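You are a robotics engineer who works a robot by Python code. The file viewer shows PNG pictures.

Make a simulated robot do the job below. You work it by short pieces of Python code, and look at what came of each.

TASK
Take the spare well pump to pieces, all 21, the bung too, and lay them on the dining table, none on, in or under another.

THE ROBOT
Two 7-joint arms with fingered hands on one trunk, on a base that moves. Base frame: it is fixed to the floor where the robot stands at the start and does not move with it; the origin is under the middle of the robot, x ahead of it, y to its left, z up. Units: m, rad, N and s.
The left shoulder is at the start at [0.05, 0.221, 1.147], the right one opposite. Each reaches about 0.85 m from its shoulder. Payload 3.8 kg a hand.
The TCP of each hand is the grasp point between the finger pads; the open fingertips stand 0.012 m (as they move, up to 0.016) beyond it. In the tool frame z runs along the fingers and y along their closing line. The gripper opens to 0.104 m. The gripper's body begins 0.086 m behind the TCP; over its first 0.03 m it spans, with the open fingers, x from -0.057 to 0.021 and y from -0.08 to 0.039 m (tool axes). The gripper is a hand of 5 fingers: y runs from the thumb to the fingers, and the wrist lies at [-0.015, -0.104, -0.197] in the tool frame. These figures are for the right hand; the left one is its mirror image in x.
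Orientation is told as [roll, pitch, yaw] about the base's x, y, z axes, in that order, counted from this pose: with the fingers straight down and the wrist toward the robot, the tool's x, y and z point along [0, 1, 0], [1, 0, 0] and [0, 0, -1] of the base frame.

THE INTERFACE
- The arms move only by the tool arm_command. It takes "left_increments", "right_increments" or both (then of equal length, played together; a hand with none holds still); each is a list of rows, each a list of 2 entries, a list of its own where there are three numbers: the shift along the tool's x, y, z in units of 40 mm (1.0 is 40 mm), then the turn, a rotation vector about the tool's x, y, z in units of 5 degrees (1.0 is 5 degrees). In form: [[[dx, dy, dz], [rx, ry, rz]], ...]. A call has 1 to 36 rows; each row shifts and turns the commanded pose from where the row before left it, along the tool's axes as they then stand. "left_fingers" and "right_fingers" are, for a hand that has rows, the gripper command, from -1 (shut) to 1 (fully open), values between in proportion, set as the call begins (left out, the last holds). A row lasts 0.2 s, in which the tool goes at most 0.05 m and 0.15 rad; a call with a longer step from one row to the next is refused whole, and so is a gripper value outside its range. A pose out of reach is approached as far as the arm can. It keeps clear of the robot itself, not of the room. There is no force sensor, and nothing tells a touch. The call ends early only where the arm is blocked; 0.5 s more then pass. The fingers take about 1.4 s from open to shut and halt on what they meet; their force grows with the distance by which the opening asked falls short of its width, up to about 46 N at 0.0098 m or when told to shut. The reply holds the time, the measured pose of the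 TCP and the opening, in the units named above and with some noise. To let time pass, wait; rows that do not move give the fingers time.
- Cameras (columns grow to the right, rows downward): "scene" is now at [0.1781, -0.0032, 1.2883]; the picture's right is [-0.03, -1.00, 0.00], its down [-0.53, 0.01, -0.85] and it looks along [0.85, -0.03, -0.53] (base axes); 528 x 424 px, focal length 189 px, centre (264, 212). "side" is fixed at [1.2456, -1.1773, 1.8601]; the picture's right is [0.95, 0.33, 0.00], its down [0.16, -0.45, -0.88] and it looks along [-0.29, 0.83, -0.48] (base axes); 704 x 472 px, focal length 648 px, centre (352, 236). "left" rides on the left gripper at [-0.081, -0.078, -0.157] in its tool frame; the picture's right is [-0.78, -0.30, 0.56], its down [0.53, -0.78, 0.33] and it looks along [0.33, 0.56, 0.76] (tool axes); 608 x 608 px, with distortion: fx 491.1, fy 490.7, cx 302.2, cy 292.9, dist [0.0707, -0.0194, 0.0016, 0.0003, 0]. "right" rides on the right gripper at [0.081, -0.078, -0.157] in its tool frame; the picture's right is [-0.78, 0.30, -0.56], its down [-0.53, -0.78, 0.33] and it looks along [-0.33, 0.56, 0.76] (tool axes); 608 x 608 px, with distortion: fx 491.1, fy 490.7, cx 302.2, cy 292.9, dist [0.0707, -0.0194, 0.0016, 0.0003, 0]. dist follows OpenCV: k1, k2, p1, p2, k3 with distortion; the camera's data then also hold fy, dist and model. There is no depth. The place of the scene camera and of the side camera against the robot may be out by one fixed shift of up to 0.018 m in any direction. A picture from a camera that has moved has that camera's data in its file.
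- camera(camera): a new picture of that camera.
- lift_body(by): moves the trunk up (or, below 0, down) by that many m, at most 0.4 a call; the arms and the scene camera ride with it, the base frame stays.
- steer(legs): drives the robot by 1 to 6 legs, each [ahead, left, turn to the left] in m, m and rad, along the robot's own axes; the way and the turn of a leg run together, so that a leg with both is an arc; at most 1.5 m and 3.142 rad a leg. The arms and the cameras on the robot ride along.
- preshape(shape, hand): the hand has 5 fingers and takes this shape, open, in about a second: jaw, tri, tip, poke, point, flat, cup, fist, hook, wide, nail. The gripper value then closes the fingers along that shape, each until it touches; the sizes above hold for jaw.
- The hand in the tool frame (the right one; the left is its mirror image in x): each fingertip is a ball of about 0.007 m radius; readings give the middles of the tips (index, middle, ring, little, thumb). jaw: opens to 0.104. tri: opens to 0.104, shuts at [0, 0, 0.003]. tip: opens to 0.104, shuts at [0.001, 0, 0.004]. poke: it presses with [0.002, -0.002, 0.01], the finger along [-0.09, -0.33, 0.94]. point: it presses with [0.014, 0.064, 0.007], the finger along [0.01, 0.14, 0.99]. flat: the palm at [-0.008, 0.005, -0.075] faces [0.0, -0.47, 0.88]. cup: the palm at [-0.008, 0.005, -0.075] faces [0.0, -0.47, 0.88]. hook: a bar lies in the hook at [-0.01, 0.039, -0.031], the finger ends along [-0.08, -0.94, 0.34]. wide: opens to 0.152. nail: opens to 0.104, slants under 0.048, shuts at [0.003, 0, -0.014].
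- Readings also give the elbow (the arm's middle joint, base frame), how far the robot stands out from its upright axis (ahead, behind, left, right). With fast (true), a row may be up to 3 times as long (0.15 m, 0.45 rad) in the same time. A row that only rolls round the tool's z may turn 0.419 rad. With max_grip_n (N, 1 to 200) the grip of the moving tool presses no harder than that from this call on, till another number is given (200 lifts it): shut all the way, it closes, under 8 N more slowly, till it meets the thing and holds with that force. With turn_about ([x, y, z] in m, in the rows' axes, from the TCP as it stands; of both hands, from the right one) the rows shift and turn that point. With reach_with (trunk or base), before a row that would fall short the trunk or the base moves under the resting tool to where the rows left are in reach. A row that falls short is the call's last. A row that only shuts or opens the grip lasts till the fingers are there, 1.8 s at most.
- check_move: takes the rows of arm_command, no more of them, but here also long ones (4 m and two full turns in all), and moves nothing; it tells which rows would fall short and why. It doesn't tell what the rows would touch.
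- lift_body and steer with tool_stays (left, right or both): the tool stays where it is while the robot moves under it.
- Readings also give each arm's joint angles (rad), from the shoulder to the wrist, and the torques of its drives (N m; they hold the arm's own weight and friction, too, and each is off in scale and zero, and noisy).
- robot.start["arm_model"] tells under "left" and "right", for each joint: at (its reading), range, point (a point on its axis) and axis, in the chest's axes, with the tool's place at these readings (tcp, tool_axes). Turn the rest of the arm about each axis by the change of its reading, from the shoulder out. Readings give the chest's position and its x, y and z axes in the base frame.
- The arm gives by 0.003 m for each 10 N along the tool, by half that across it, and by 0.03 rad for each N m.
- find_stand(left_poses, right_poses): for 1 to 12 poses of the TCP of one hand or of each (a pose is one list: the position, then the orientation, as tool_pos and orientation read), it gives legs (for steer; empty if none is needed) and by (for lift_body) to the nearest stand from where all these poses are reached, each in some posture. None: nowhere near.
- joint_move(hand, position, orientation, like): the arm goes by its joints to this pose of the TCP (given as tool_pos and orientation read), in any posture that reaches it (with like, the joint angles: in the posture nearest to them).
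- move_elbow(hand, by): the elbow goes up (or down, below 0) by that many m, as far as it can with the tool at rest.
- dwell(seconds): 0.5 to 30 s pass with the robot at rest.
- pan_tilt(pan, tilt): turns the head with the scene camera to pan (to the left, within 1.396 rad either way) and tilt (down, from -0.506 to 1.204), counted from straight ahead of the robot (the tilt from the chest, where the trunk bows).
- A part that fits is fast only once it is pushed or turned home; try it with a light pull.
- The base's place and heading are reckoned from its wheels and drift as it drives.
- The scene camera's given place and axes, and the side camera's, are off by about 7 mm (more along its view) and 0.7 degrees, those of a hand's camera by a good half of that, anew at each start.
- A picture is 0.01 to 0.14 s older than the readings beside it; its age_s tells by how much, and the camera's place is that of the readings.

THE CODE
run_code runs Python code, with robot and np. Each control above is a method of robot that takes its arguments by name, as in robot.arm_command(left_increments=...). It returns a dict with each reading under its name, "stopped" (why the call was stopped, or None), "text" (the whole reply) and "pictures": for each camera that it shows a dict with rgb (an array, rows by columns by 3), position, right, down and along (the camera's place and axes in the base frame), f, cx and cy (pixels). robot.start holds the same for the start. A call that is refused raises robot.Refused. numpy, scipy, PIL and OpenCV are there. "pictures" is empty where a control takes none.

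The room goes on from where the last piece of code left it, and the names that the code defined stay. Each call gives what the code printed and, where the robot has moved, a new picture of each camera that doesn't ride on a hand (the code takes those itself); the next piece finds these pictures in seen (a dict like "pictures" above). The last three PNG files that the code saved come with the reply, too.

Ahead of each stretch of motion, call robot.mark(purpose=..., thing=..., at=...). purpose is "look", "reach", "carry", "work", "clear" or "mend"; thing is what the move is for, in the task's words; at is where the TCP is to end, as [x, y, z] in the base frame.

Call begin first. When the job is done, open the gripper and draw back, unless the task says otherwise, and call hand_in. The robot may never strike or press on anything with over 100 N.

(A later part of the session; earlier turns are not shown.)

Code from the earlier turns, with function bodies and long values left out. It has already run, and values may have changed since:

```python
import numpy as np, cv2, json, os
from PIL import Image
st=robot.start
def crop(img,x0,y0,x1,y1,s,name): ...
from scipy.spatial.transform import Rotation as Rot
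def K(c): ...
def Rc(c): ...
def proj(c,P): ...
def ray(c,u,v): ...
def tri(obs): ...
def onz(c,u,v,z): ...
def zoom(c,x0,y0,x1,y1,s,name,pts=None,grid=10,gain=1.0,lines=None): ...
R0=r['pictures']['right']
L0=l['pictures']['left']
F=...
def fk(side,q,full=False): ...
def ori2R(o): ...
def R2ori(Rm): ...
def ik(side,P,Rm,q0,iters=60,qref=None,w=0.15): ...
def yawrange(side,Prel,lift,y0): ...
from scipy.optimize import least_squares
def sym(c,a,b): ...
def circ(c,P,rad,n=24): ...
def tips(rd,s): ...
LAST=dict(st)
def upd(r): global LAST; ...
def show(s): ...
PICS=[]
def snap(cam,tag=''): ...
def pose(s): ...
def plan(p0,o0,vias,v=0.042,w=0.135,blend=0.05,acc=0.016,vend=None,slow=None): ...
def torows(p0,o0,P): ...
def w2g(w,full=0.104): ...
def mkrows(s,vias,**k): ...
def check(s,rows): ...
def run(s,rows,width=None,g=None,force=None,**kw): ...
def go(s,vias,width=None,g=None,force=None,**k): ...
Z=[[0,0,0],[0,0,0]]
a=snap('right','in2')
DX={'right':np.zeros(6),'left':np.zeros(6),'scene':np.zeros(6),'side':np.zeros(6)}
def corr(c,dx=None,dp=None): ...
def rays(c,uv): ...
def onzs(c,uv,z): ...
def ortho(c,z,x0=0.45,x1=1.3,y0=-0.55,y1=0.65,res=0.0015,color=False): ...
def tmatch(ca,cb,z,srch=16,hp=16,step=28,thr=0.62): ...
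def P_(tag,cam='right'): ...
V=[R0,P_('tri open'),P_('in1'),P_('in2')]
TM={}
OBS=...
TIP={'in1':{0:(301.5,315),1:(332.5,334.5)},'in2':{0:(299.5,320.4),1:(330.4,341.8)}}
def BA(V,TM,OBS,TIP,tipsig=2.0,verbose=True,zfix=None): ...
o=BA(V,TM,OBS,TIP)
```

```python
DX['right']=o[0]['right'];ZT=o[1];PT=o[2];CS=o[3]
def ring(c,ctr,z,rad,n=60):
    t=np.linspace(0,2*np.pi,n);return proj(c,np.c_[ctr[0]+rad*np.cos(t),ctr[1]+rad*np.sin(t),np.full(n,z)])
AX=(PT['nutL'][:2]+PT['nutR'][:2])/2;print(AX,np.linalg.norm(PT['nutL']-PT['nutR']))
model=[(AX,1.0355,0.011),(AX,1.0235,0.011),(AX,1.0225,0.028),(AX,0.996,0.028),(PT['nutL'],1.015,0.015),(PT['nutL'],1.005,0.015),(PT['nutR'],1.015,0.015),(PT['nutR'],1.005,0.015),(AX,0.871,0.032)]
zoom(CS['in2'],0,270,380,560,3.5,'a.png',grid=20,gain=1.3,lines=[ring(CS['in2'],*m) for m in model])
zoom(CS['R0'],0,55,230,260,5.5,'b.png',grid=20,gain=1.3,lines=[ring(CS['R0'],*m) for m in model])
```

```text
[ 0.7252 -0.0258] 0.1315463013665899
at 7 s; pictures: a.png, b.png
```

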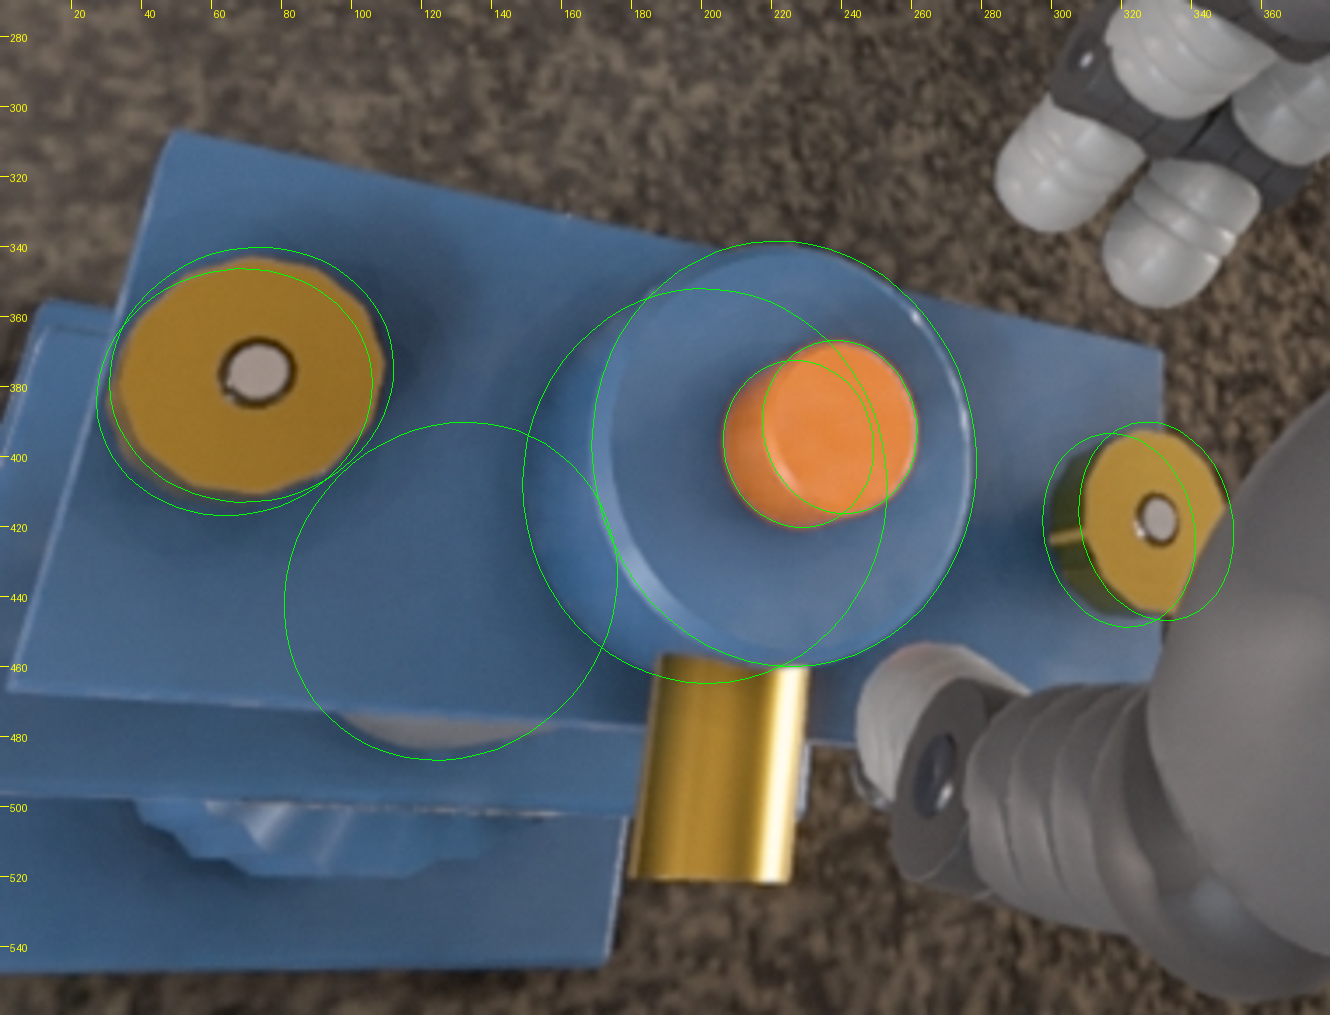

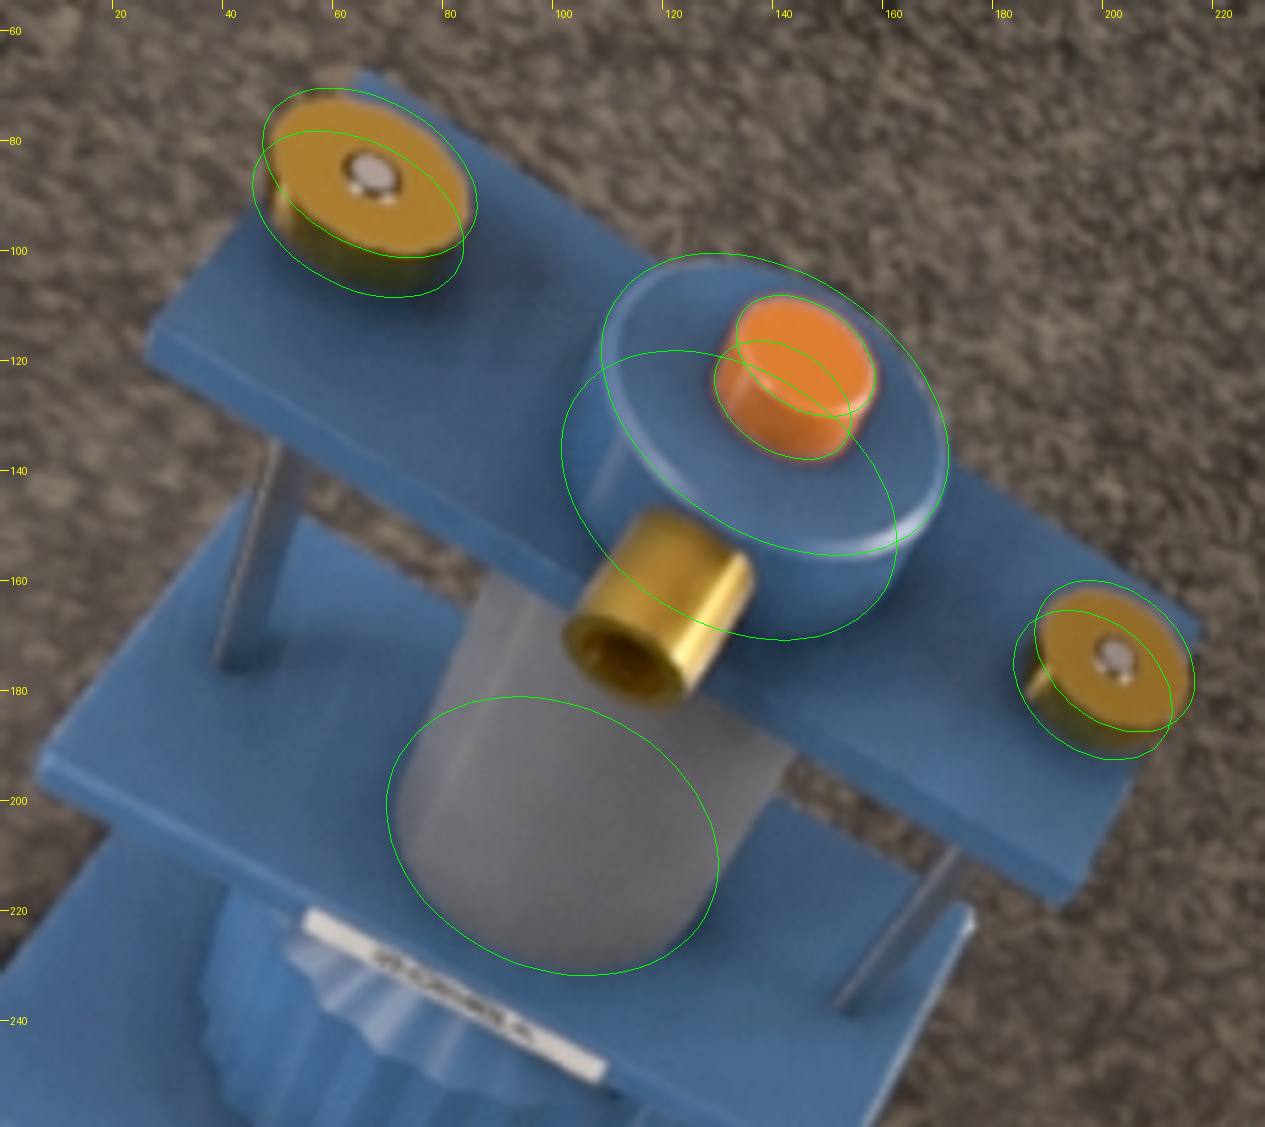

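```python
r=go('right',[([0.725,-0.0258,1.055],None),([0.725,-0.0258,1.035],[0,0,-0.25])],width=0.04,slow=((0,0),(0.012,0.006)));show('right')
a=snap('right','bung pre')
r=run('right',[Z],g=-1,force=25);show('right')
b=snap('right','bung grip')
Image.fromarray(np.hstack([np.asarray(zoom(c,150,240,450,540,2.5,'a.png',grid=20)) for c in (a,b)])).save('a.png')
```

```text
t 8.5 right pos [0.7262, -0.026, 1.0342] ori [0.006, 0.007, -0.249] w 0.0397 
  tips [[0.0081, 0.0267, 0.0034], [-0.0093, 0.0272, 0.0031], [-0.025, -0.0072, -0.0553], [-0.0356, -0.0093, -0.0623], [-0.0006, -0.0272, 0.0036]] 
  q [2.054, 0.375, -1.639, 1.899, -1.866, 1.707, -1.3] tq [14.18, 0.49, 7.77, -1.23, -0.65, 0.2, 0.07]
t 10.1 right pos [0.7267, -0.0261, 1.0343] ori [0.006, 0.007, -0.249] w 0.0144 
  tips [[0.009, 0.0128, 0.0048], [-0.0071, 0.0134, 0.0037], [-0.0256, -0.0067, -0.0555], [-0.0364, -0.0082, -0.062], [-0.0002, -0.0154, 0.0028]] 
  q [2.056, 0.375, -1.639, 1.897, -1.866, 1.707, -1.3] tq [13.8, 0.9, 8.01, -1.39, -0.57, 0.14, 0.09]
at 10 s; pictures: scene, side, a.png
```

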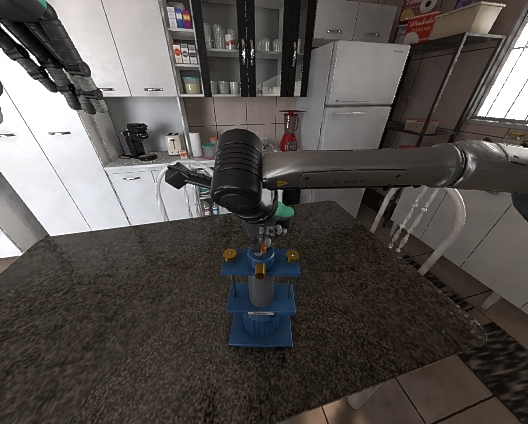

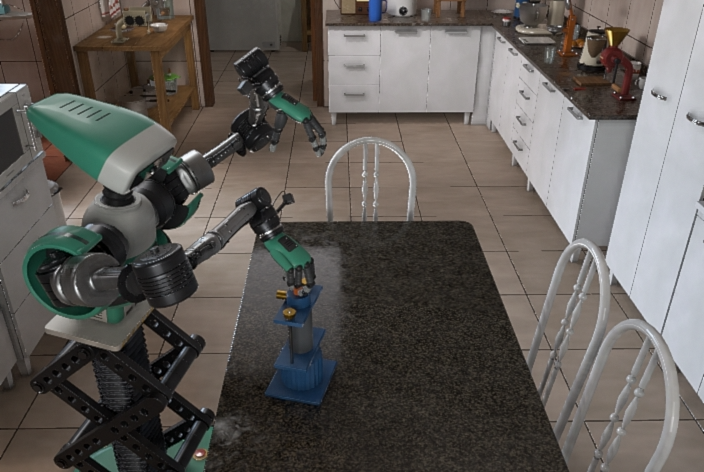

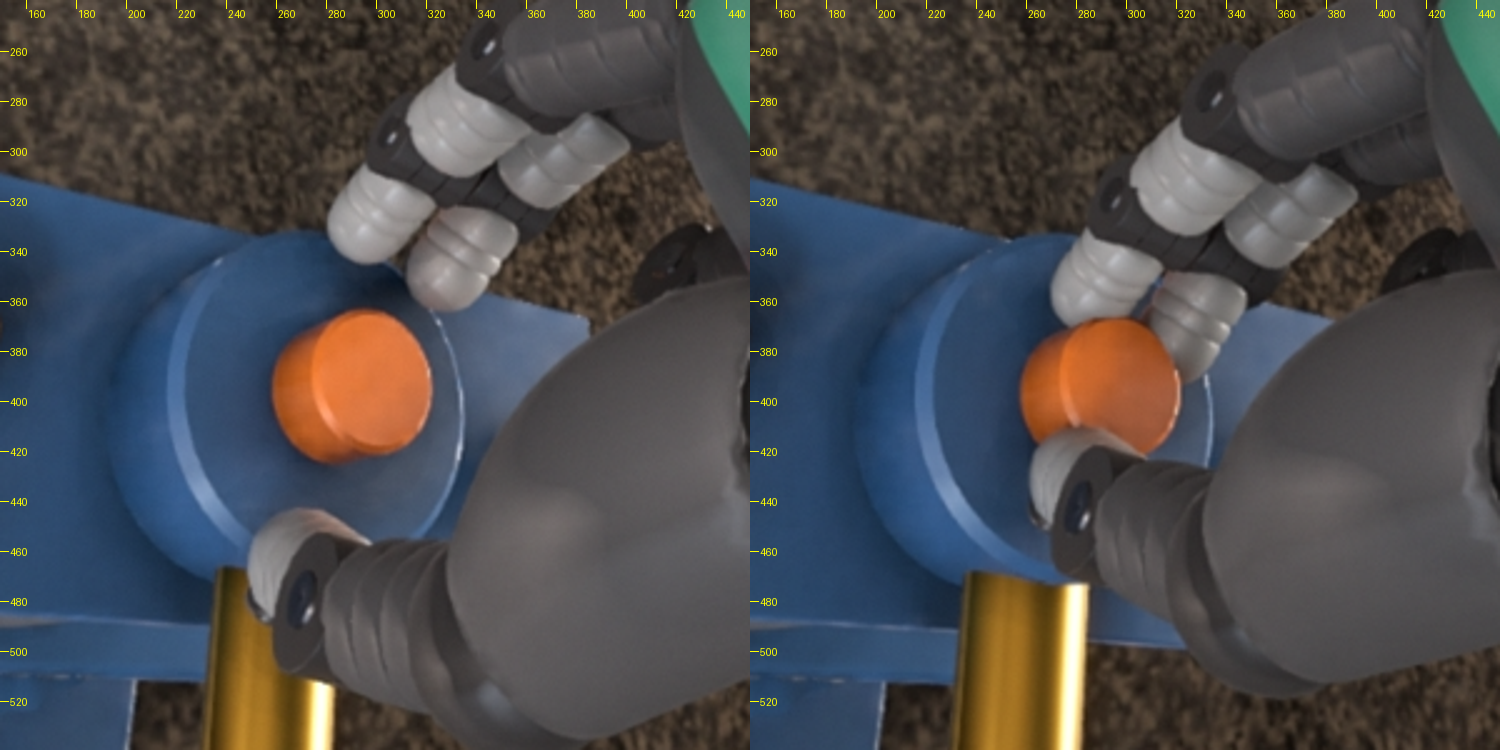

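```python
CMD={'right':[np.array([0.7256,-0.0252,1.034]),np.array([0.003,0.005,-0.25])],'left':[np.array([0.6423,0.182,1.2855]),np.array([0.001,0.001,0.117])]}
def wrap(a): return (a+np.pi)%(2*np.pi)-np.pi
def sync(s,k=0.25):
    p,o=pose(s);CMD[s][0]=CMD[s][0]+k*(p-CMD[s][0]);CMD[s][1]=CMD[s][1]+k*wrap(o-CMD[s][1])
def mkrows(s,vias,**k):
    p0,o0=CMD[s];return torows(p0,o0,plan(p0,o0,vias,**k))
def go(s,vias,width=None,g=None,force=None,free=True,chk=False,pre=0,post=0,**k):
    p0,o0=CMD[s];P=plan(p0,o0,vias,**k);rows=[Z]*pre+torows(p0,o0,P)+[Z]*post
    if chk:
        t=check(s,rows)
        if not t.startswith('every row is in reach'): print(t);raise RuntimeError('not in reach')
    r=run(s,rows,width,g,force);CMD[s]=[np.array(P[-1][0]),np.array(P[-1][1])]
    e=np.array(LAST[s+'_tool_pos'])-CMD[s][0];eo=wrap(np.array(LAST[s+'_orientation'])-CMD[s][1])
    if np.linalg.norm(e)>0.003 or np.abs(eo).max()>0.02: print('pose error',e,eo)
    if r.get('stopped') or 'short' in r['text']:
        print(r['text']);sync(s,1.0);raise RuntimeError('move fell short')
    if free: sync(s)
    return r
def up(s,dz,**k): return go(s,[(CMD[s][0]+[0,0,dz],None)],**k)
SB=snap('side','before pull')
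robot.mark(purpose='work',thing='bung',at=[0.725,-0.026,1.046])
r=up('right',0.012,v=0.003,free=False);show('right')
b=snap('right','bung pull');s1=snap('side','after pull')
zoom(b,150,240,450,540,2.5,'a.png',grid=20)
Image.fromarray(np.hstack([np.asarray(zoom(c,240,240,360,420,5,'b.png',grid=20,gain=1.4)) for c in (SB,s1)])).save('b.png')
```

```text
t 11.7 right pos [0.7246, -0.0254, 1.0458] ori [0.006, 0.007, -0.249] w 0.0114 
  tips [[0.009, 0.0128, 0.0048], [-0.0083, 0.0125, 0.0042], [-0.0255, -0.0051, -0.0649], [-0.0374, -0.0062, -0.0702], [0.0001, -0.0134, 0.0021]] 
  q [2.072, 0.372, -1.62, 1.885, -1.847, 1.721, -1.316] tq [13.44, 1.48, 8.36, -1.43, -0.62, 0.25, 0.08]
at 12 s; pictures: scene, side, a.png, b.png
```

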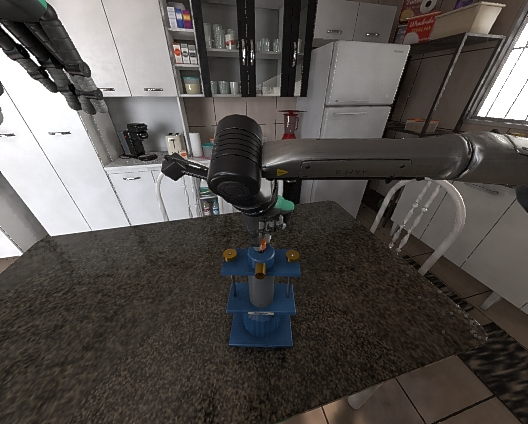

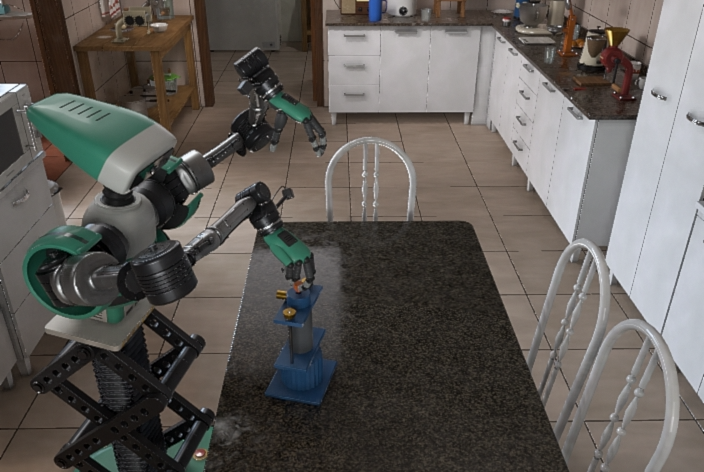

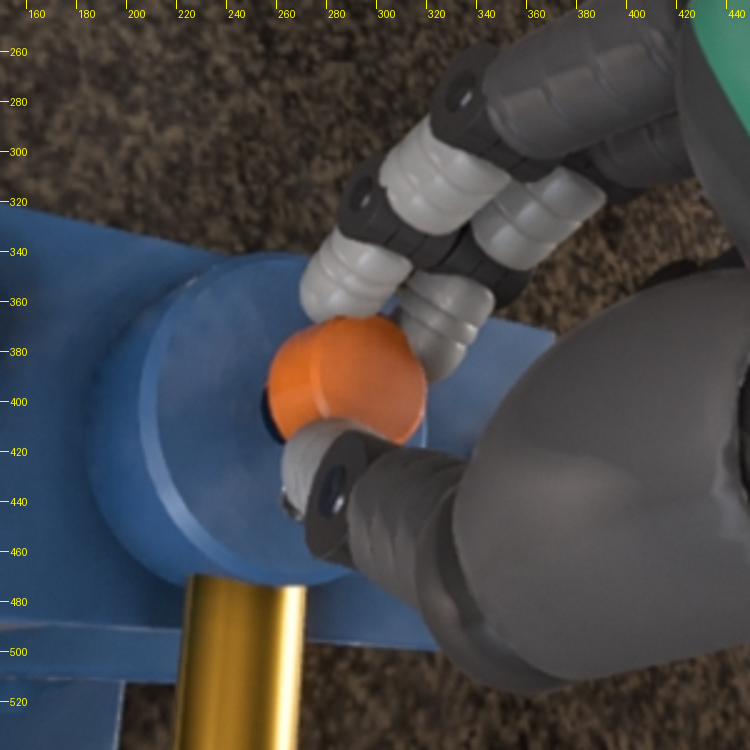

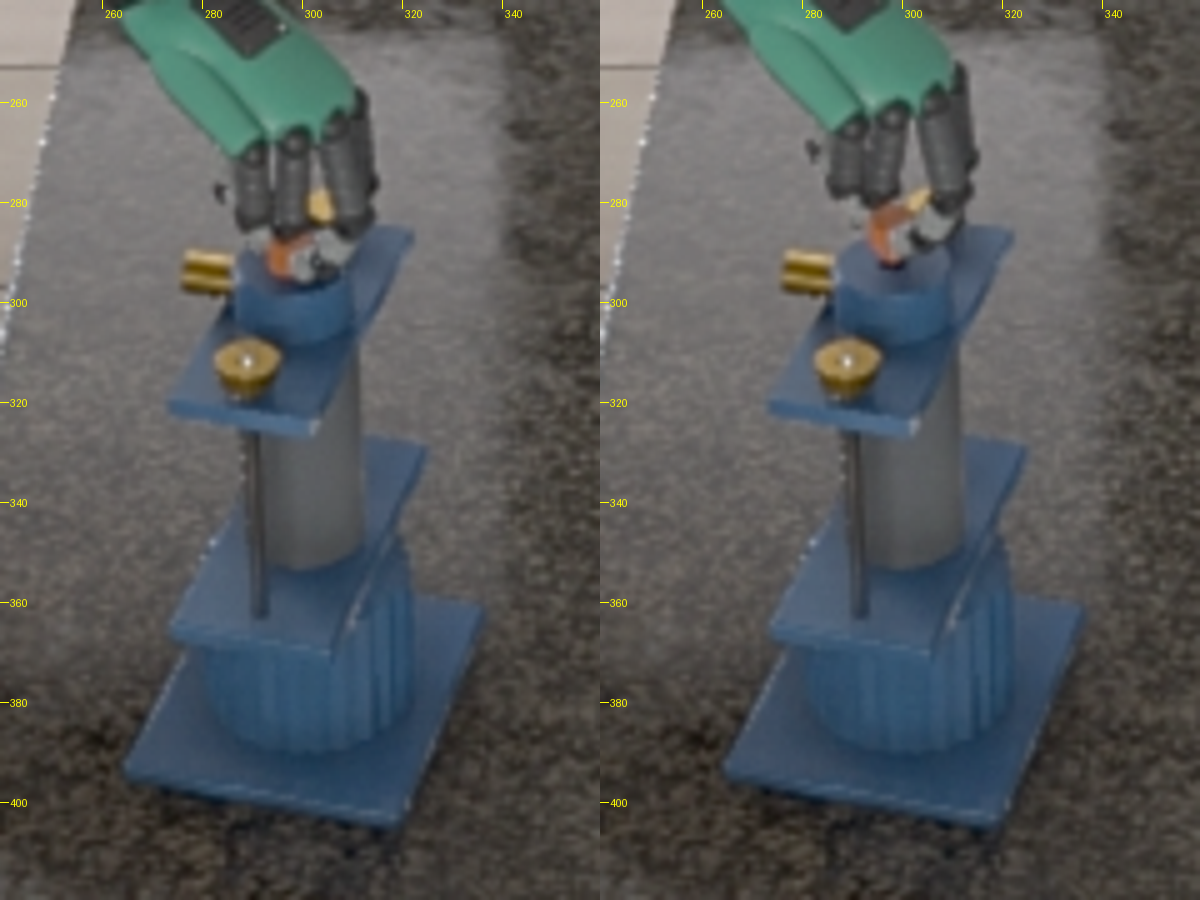

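```python
robot.mark(purpose='carry',thing='bung',at=[0.90,-0.42,0.79])
r=up('right',0.035,v=0.012,g=-1,force=12);show('right')
b=snap('right','bung up');s1=snap('side','bung up');c1=snap('scene','bung up')
zoom(b,150,240,450,540,2.5,'a.png',grid=20)
Image.fromarray(np.hstack([np.asarray(zoom(s1,270,245,330,305,12,'b.png',grid=10,gain=1.4)),np.asarray(zoom(c1,235,205,295,265,12,'b.png',grid=10,gain=1.4))])).save('b.png')
```

```text
t 12.9 right pos [0.7259, -0.0247, 1.0819] ori [0.006, 0.007, -0.248] w 0.0137 
  tips [[0.0094, 0.014, 0.0044], [-0.0082, 0.0118, 0.0041], [-0.025, -0.0035, -0.0665], [-0.0374, -0.0062, -0.0702], [0.0009, -0.0152, 0.0025]] 
  q [2.117, 0.367, -1.573, 1.841, -1.796, 1.758, -1.367] tq [13.37, 1.14, 7.74, -2.07, -0.6, 0.21, 0.06]
at 13 s; pictures: scene, side, a.png, b.png
```

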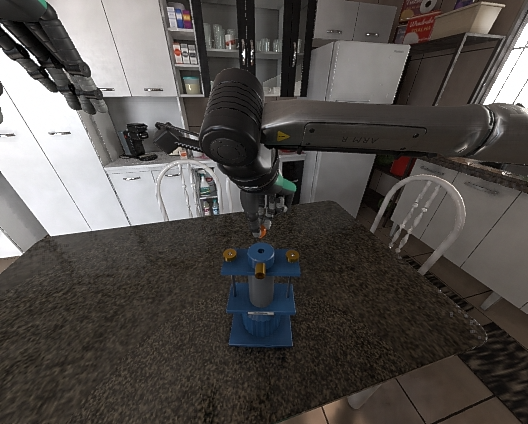

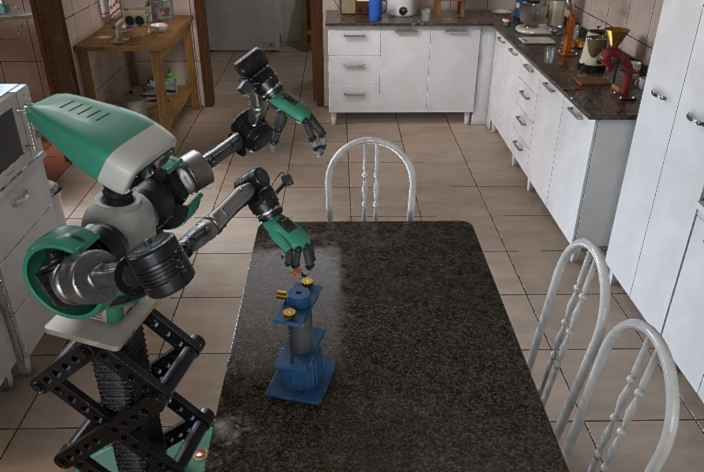

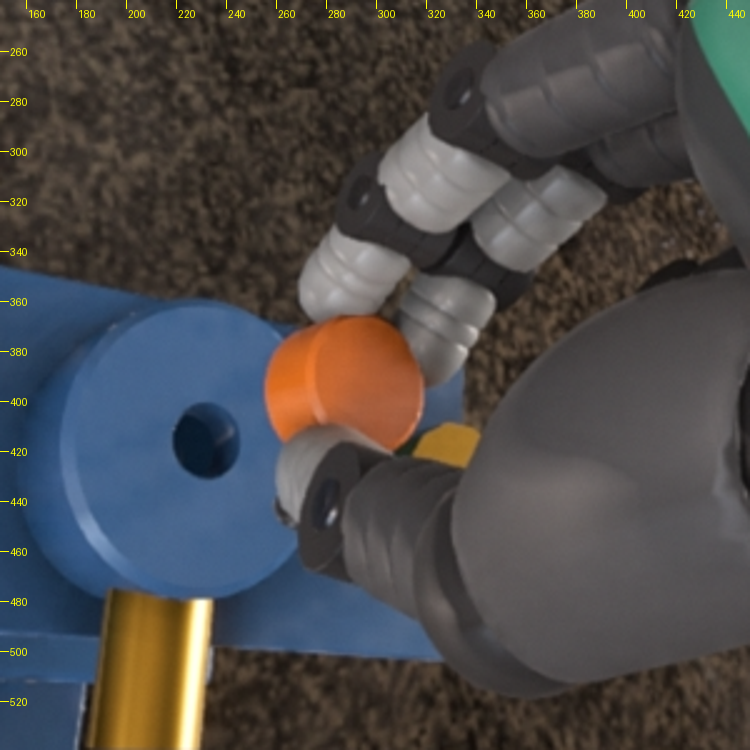

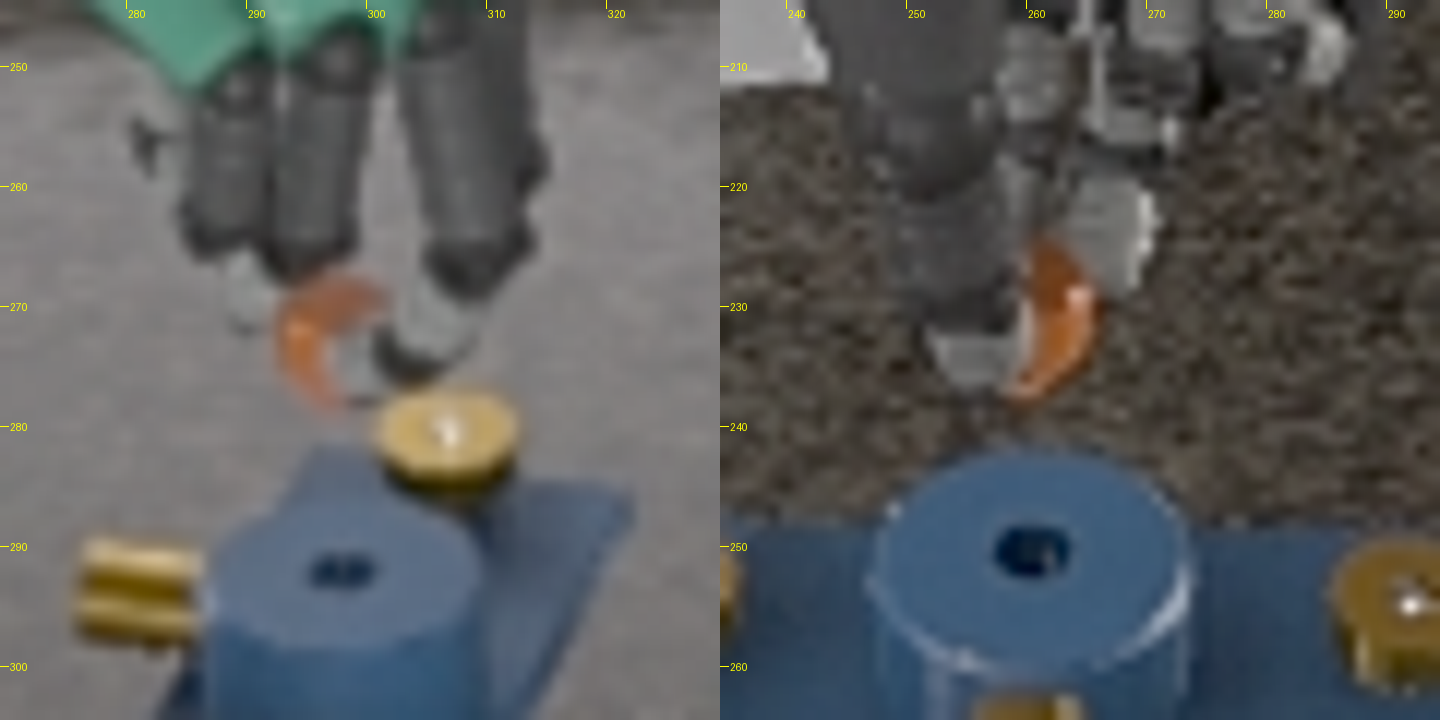

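```python
r=go('right',[([0.80,-0.24,1.08],[0,0,-0.2]),([0.90,-0.42,0.90],[0,0,-0.15]),([0.90,-0.42,0.815],None)],chk=True,blend=0.12);show('right')
a=snap('right','bung table')
def addview(c,others,z=None,**k):
    for v in others:
        ua,ub,oo=tmatch(v,c,z or ZT,**k)
        if len(ua)>=4: TM[(v['tag'],c['tag'])]=(ua,ub)
        print(v['tag'],c['tag'],len(ua),end='; ')
    print()
addview(a,V,step=16)
V.append(a)
o=BA(V,TM,OBS,TIP)
zoom(a,0,0,608,608,1.5,'a.png',grid=40)
```

```text
t 16.5 right pos [0.9, -0.4202, 0.8154] ori [-0.001, 0.002, -0.149] w 0.0137 
  tips [[0.009, 0.0134, 0.0043], [-0.0084, 0.0121, 0.0036], [-0.025, -0.0035, -0.0665], [-0.0374, -0.0062, -0.0702], [-0.0011, -0.0166, 0.0032]] 
  q [1.658, 1.152, -1.883, 1.508, -2.121, 0.742, -2.194] tq [12.86, 1.14, 8.69, 0.33, -0.39, -0.38, 0.12]
R0 bung table 33; tri open bung table 62; in1 bung table 2; in2 bung table 6; 
right [ 0.0015 -0.0022 -0.0001  0.004  -0.0032  0.0009] sd [0.0006 0.0005 0.0019 0.0012 0.0012 0.0017]
z 0.7615 0.0016 od [ 0.0027 -0.     -0.0036]
{'prior': 0.5, 'pose': 0.52, 'tex': 0.51, 'feat': 0.32, 'tip': 1.09}
tip [-2.9422  0.7305 -2.1493 -0.7438  4.5207 -0.0404  1.4568 -0.899 ]
nutL [0.7202 0.0397 1.015 ] [0.0011 0.0009 0.0017]
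nutR [ 0.7303 -0.0916  1.0149] [0.001  0.0009 0.0016]
bung [ 0.7248 -0.0258  1.0355] [0.001  0.0009 0.0016]
headNL [0.6852 0.051  0.9937] [0.0012 0.001  0.0024]
headFL [0.7528 0.0562 0.996 ] [0.0015 0.001  0.0026]
headFR [ 0.7648 -0.1028  0.9969] [0.0015 0.0013 0.0024]
flNR [ 0.691  -0.1079  0.8714] [0.0017 0.0014 0.0047]
baseNR [ 0.6629 -0.1087  0.7728] [0.0013 0.0014 0.0039]
at 17 s; pictures: scene, side, a.png
```

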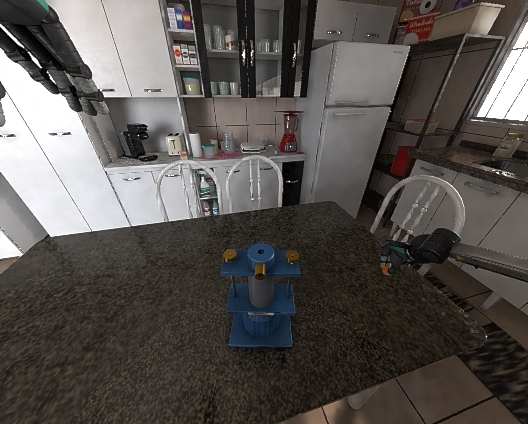

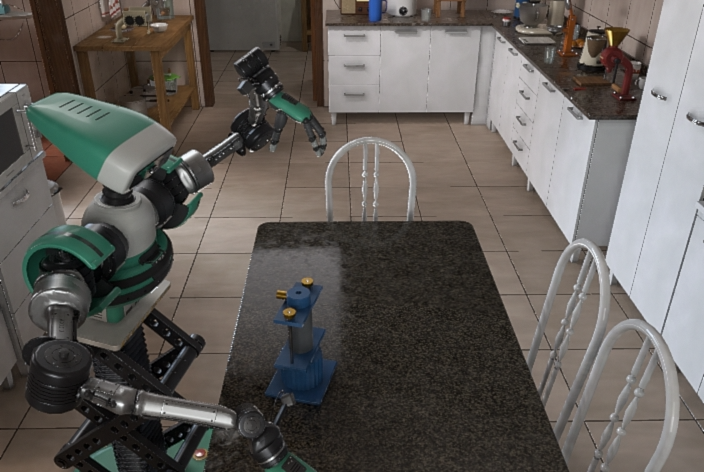

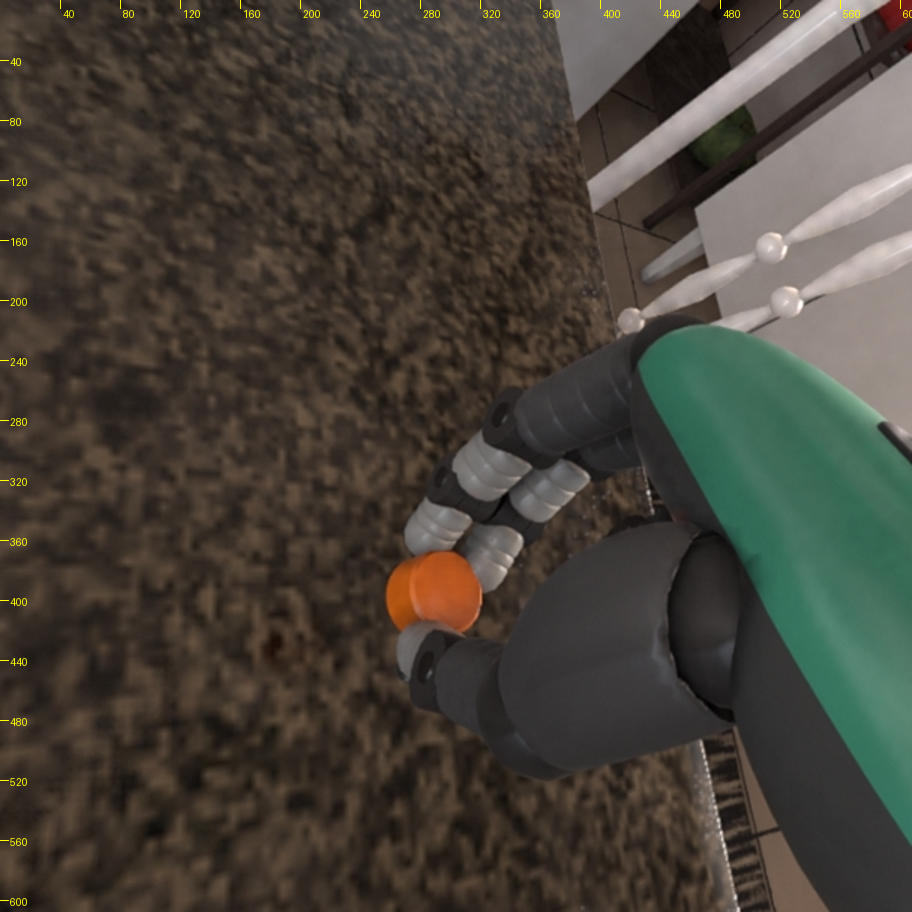

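```python
DX['right']=o[0]['right'];ZT=0.761;PT=o[2]
c1=snap('scene','bt')
r=go('right',[([0.90,-0.42,0.7805],None)],slow=((0,0),(0.01,0.004)),free=False);show('right')
b=snap('right','bung down');c2=snap('scene','bd')
Image.fromarray(np.hstack([np.asarray(zoom(c,230,330,370,470,5,'a.png',grid=20,gain=1.3)) for c in (a,b)])).save('a.png')
Image.fromarray(np.hstack([np.asarray(zoom(c,365,245,405,295,14,'b.png',grid=10,gain=1.4)) for c in (c1,c2)])).save('b.png')
```

```text
t 17.8 right pos [0.8992, -0.4213, 0.7812] ori [-0.001, 0.002, -0.149] w 0.0152 
  tips [[0.0077, 0.0136, 0.0034], [-0.0084, 0.0121, 0.0036], [-0.025, -0.0035, -0.0665], [-0.0374, -0.0062, -0.0702], [-0.0006, -0.0144, 0.0031]] 
  q [1.587, 1.114, -1.892, 1.452, -2.169, 0.672, -2.143] tq [13.44, 1.56, 7.58, 0.52, -0.25, -0.27, 0.01]
at 18 s; pictures: scene, side, a.png, b.png
```

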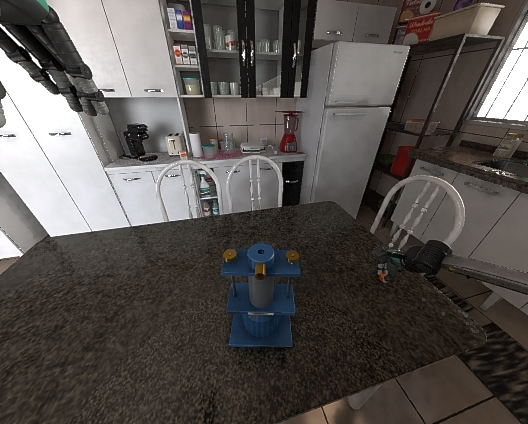

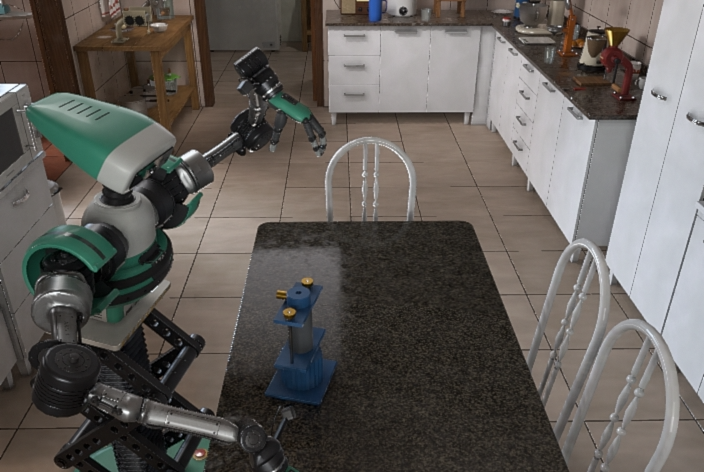

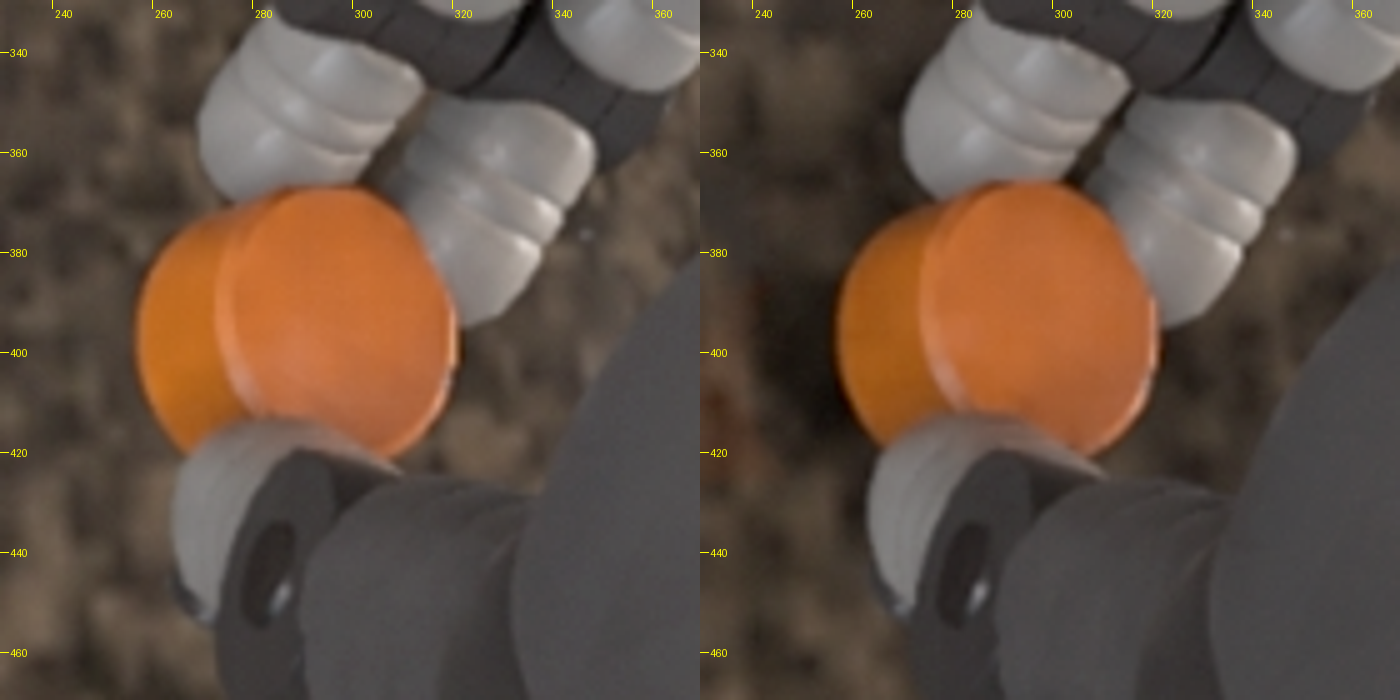

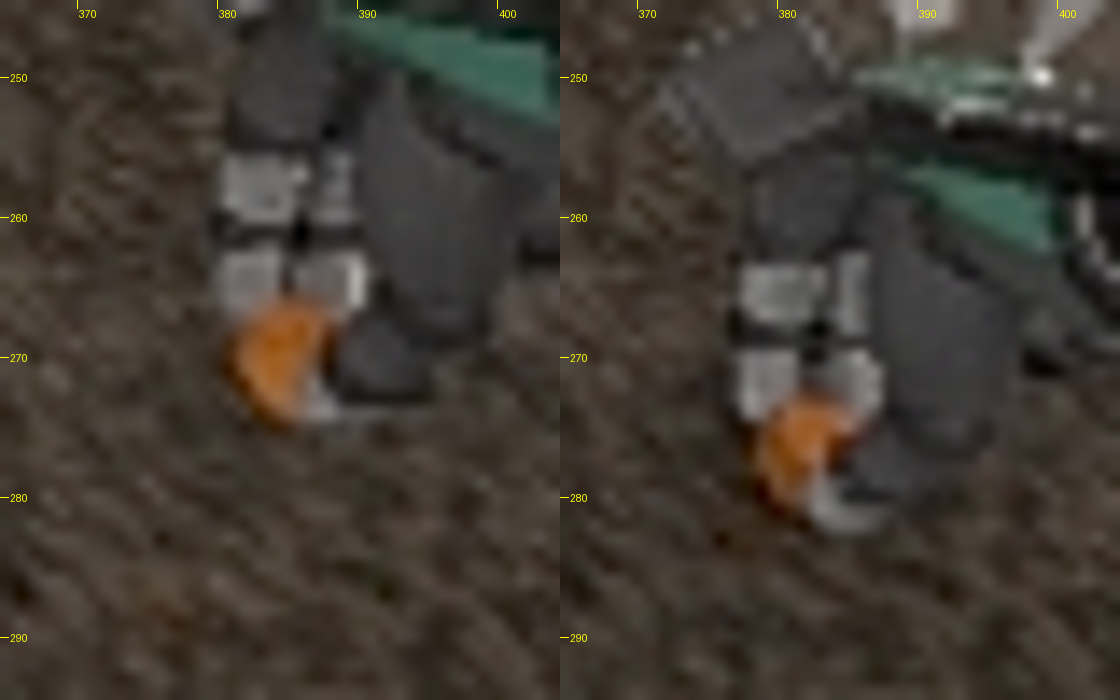

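```python
robot.mark(purpose='clear',thing='bung',at=[0.89,-0.41,0.85])
r=run('right',[Z],width=0.045)
r=go('right',[([0.90,-0.42,0.83],None),([0.885,-0.395,0.87],None)]);show('right')
c=snap('right','bung left')
zoom(c,0,0,608,608,1.5,'a.png',grid=40)
def toolcam(c):
    d=corr(c,None,np.zeros(6));s=c['cam'];Rt=ori2R(c['rd'][s+'_orientation']);p=np.array(c['rd'][s+'_tool_pos'])
    d['position']=Rt.T@(d['position']-p)
    for k in('right','down','along'):d[k]=Rt.T@d[k]
    return d
tc=toolcam(b);print(tc['position'])
def onx(c,u,v,x):
    o,d=ray(c,u,v);return o+d*(x-o[0])/d[0]
for nm,uv,x in [('thumb IP',(283,442),0.008),('thumb IP',(283,442),0.012),('idx DIP',(293,319),0.0155),('idx PIP',(336,278),0.016),('thumb nail',(266,448),0.005)]:print(nm,onx(tc,*uv,x))
print(proj(tc,np.array(b['rd']['right_fingertips'])))
zoom(b,240,380,400,540,6,'b.png',grid=20,gain=1.6)
```

```text
t 21.0 right pos [0.8833, -0.3955, 0.8693] ori [-0.001, 0.001, -0.151] w 0.0448 
  tips [[0.0094, 0.0294, 0.0039], [-0.0073, 0.0301, 0.0044], [-0.0253, -0.0071, -0.0565], [-0.0363, -0.0087, -0.0621], [-0.0001, -0.0297, 0.0034]] 
  q [1.726, 1.215, -1.81, 1.672, -2.122, 0.906, -2.176] tq [12.5, -0.33, 9.07, 0.35, -0.29, -0.35, 0.05]
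[ 0.082  -0.0762 -0.1581]
thumb IP [ 0.008  -0.0261 -0.0163]
thumb IP [ 0.012  -0.0288 -0.024 ]
idx DIP [ 0.0155  0.0225 -0.0055]
idx PIP [ 0.016   0.0318 -0.03  ]
thumb nail [ 0.005  -0.0251  0.0003]
[[289.4664 353.3717]
 [318.8684 376.0336]
 [486.7467 401.1158]
 [525.5509 427.7216]
 [283.9498 427.7289]]
at 21 s; pictures: scene, side, a.png, b.png
```

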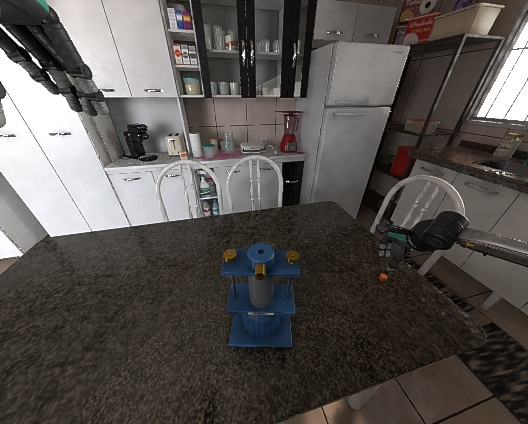

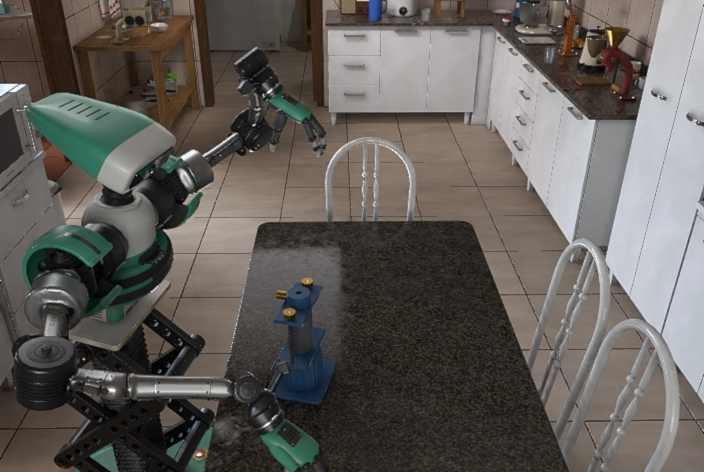

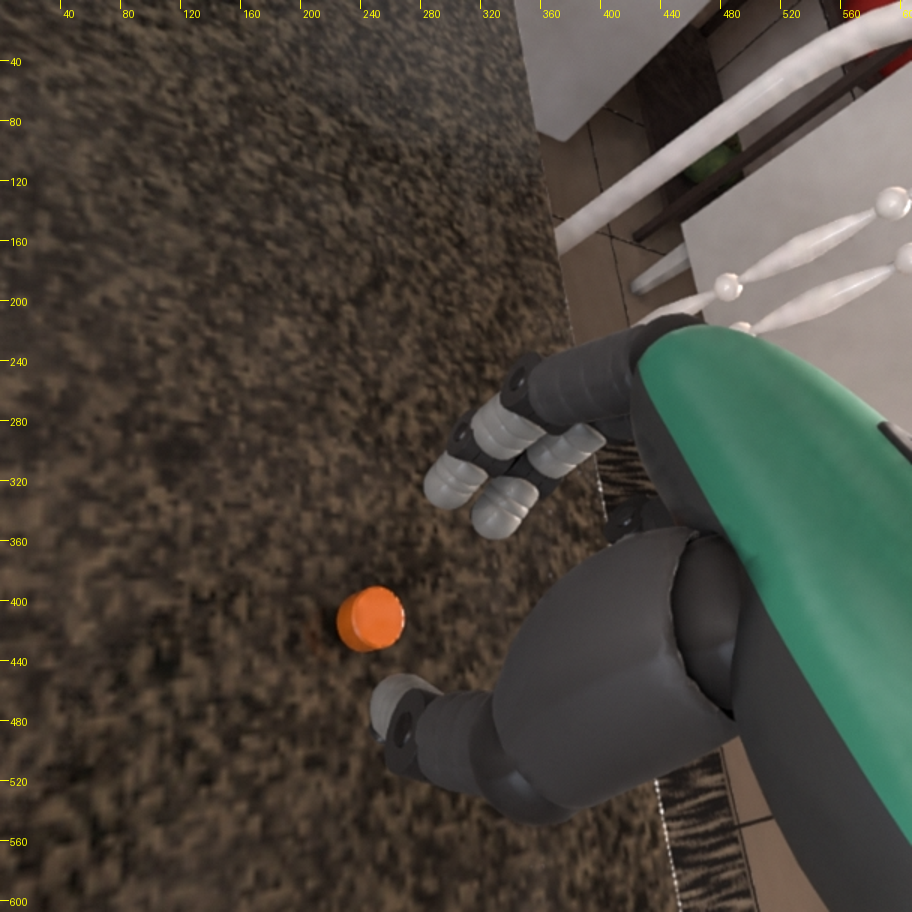

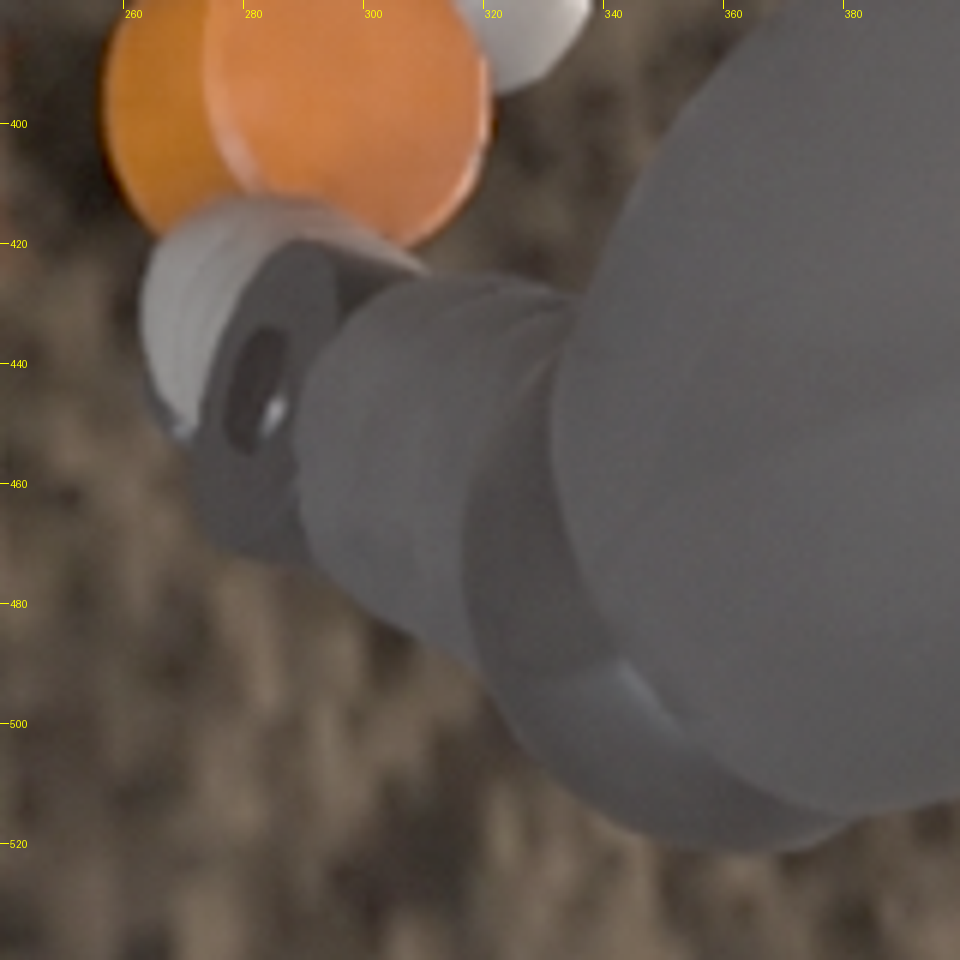

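```python
NR=PT['nutR'].copy();NL=PT['nutL'].copy()
robot.mark(purpose='reach',thing='right thumb nut',at=[NR[0],NR[1],1.015])
vias=[([0.81,-0.26,1.07],[0,0,-0.9]),([NR[0],NR[1],1.06],[0,0,-2.3]),([NR[0],NR[1],1.04],None)]
rows=mkrows('right',vias,w=0.145,blend=0.08);print(len(rows),check('right',rows))
rows2=rows+[[[0,0,0.6],[0,0,0]]]+[[[0,0,0],[0,0,-4.4]]]*8;print(check('right',rows2))
```

```text
19 every row is in reach
right fingertips at the last pose, as now bent (base frame): [[0.718, -0.119, 1.036], [0.704, -0.109, 1.036], [0.716, -0.07, 1.096], [0.709, -0.061, 1.102], [0.75, -0.069, 1.037]]
every row is in reach
right fingertips at the last pose, as now bent (base frame): [[0.745, -0.065, 1.012], [0.757, -0.077, 1.012], [0.743, -0.115, 1.072], [0.749, -0.124, 1.078], [0.709, -0.113, 1.013]]
at 21 s; pictures: scene, side
```

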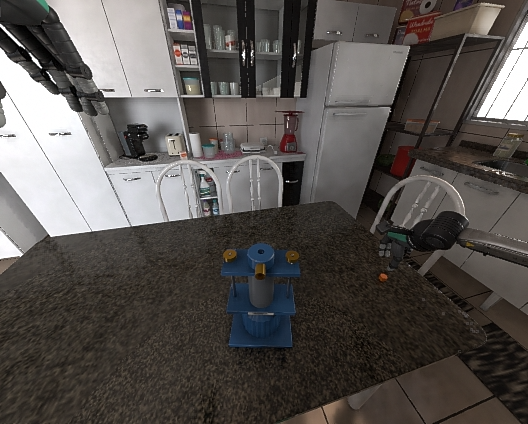

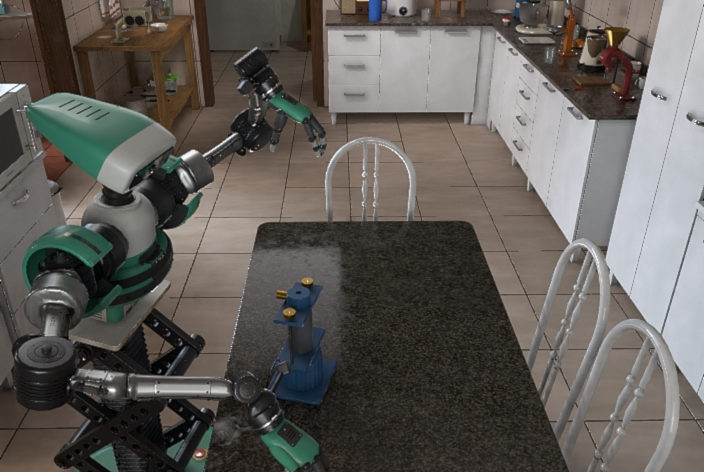

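```python
r=go('right',vias,width=0.04,w=0.145,blend=0.08);show('right');print(r['text'][-520:])
a=snap('right','nR0')
c=corr(a)
zoom(a,0,0,608,608,2,'a.png',grid=20,pts=proj(c,[NR,NL]))
```

```text
t 25.5 right pos [0.7293, -0.0918, 1.0396] ori [-0.001, 0.002, -2.301] w 0.0394 
  tips [[0.0097, 0.0264, 0.0036], [-0.0079, 0.0269, 0.004], [-0.0243, -0.0073, -0.0554], [-0.0365, -0.0077, -0.0612], [-0.0001, -0.0289, 0.0029]] 
  q [2.304, 0.045, -2.215, 1.189, -0.696, 1.97, 0.124] tq [15.93, 3.36, 4.66, -3.48, 0.13, 0.81, 0.03]
 [2.304, 0.045, -2.215, 1.189, -0.696, 1.97, 0.124]
right_joint torques: [15.93, 3.36, 4.66, -3.48, 0.13, 0.81, 0.03]
right_elbow: [0.5849, -0.2586, 1.2946]
right joints allow a turn about the tool's z of: [2.967, -3.316]
trunk travel left (down, up): [-0.225, 0.231]
robot x, y, heading: [0.2585, -0.0816, 0.119]
stands out: [0.597, 0.386, 0.519, 0.345]
chest position: [0.2697, -0.0811, 1.1522]
chest axes: [[0.9832, 0.1154, -0.1412], [-0.1166, 0.9932, -0.0002], [0.1402, 0.0167, 0.99]]
head pan, tilt: [-0.028, 0.422]
at 25 s; pictures: scene, side, a.png
```

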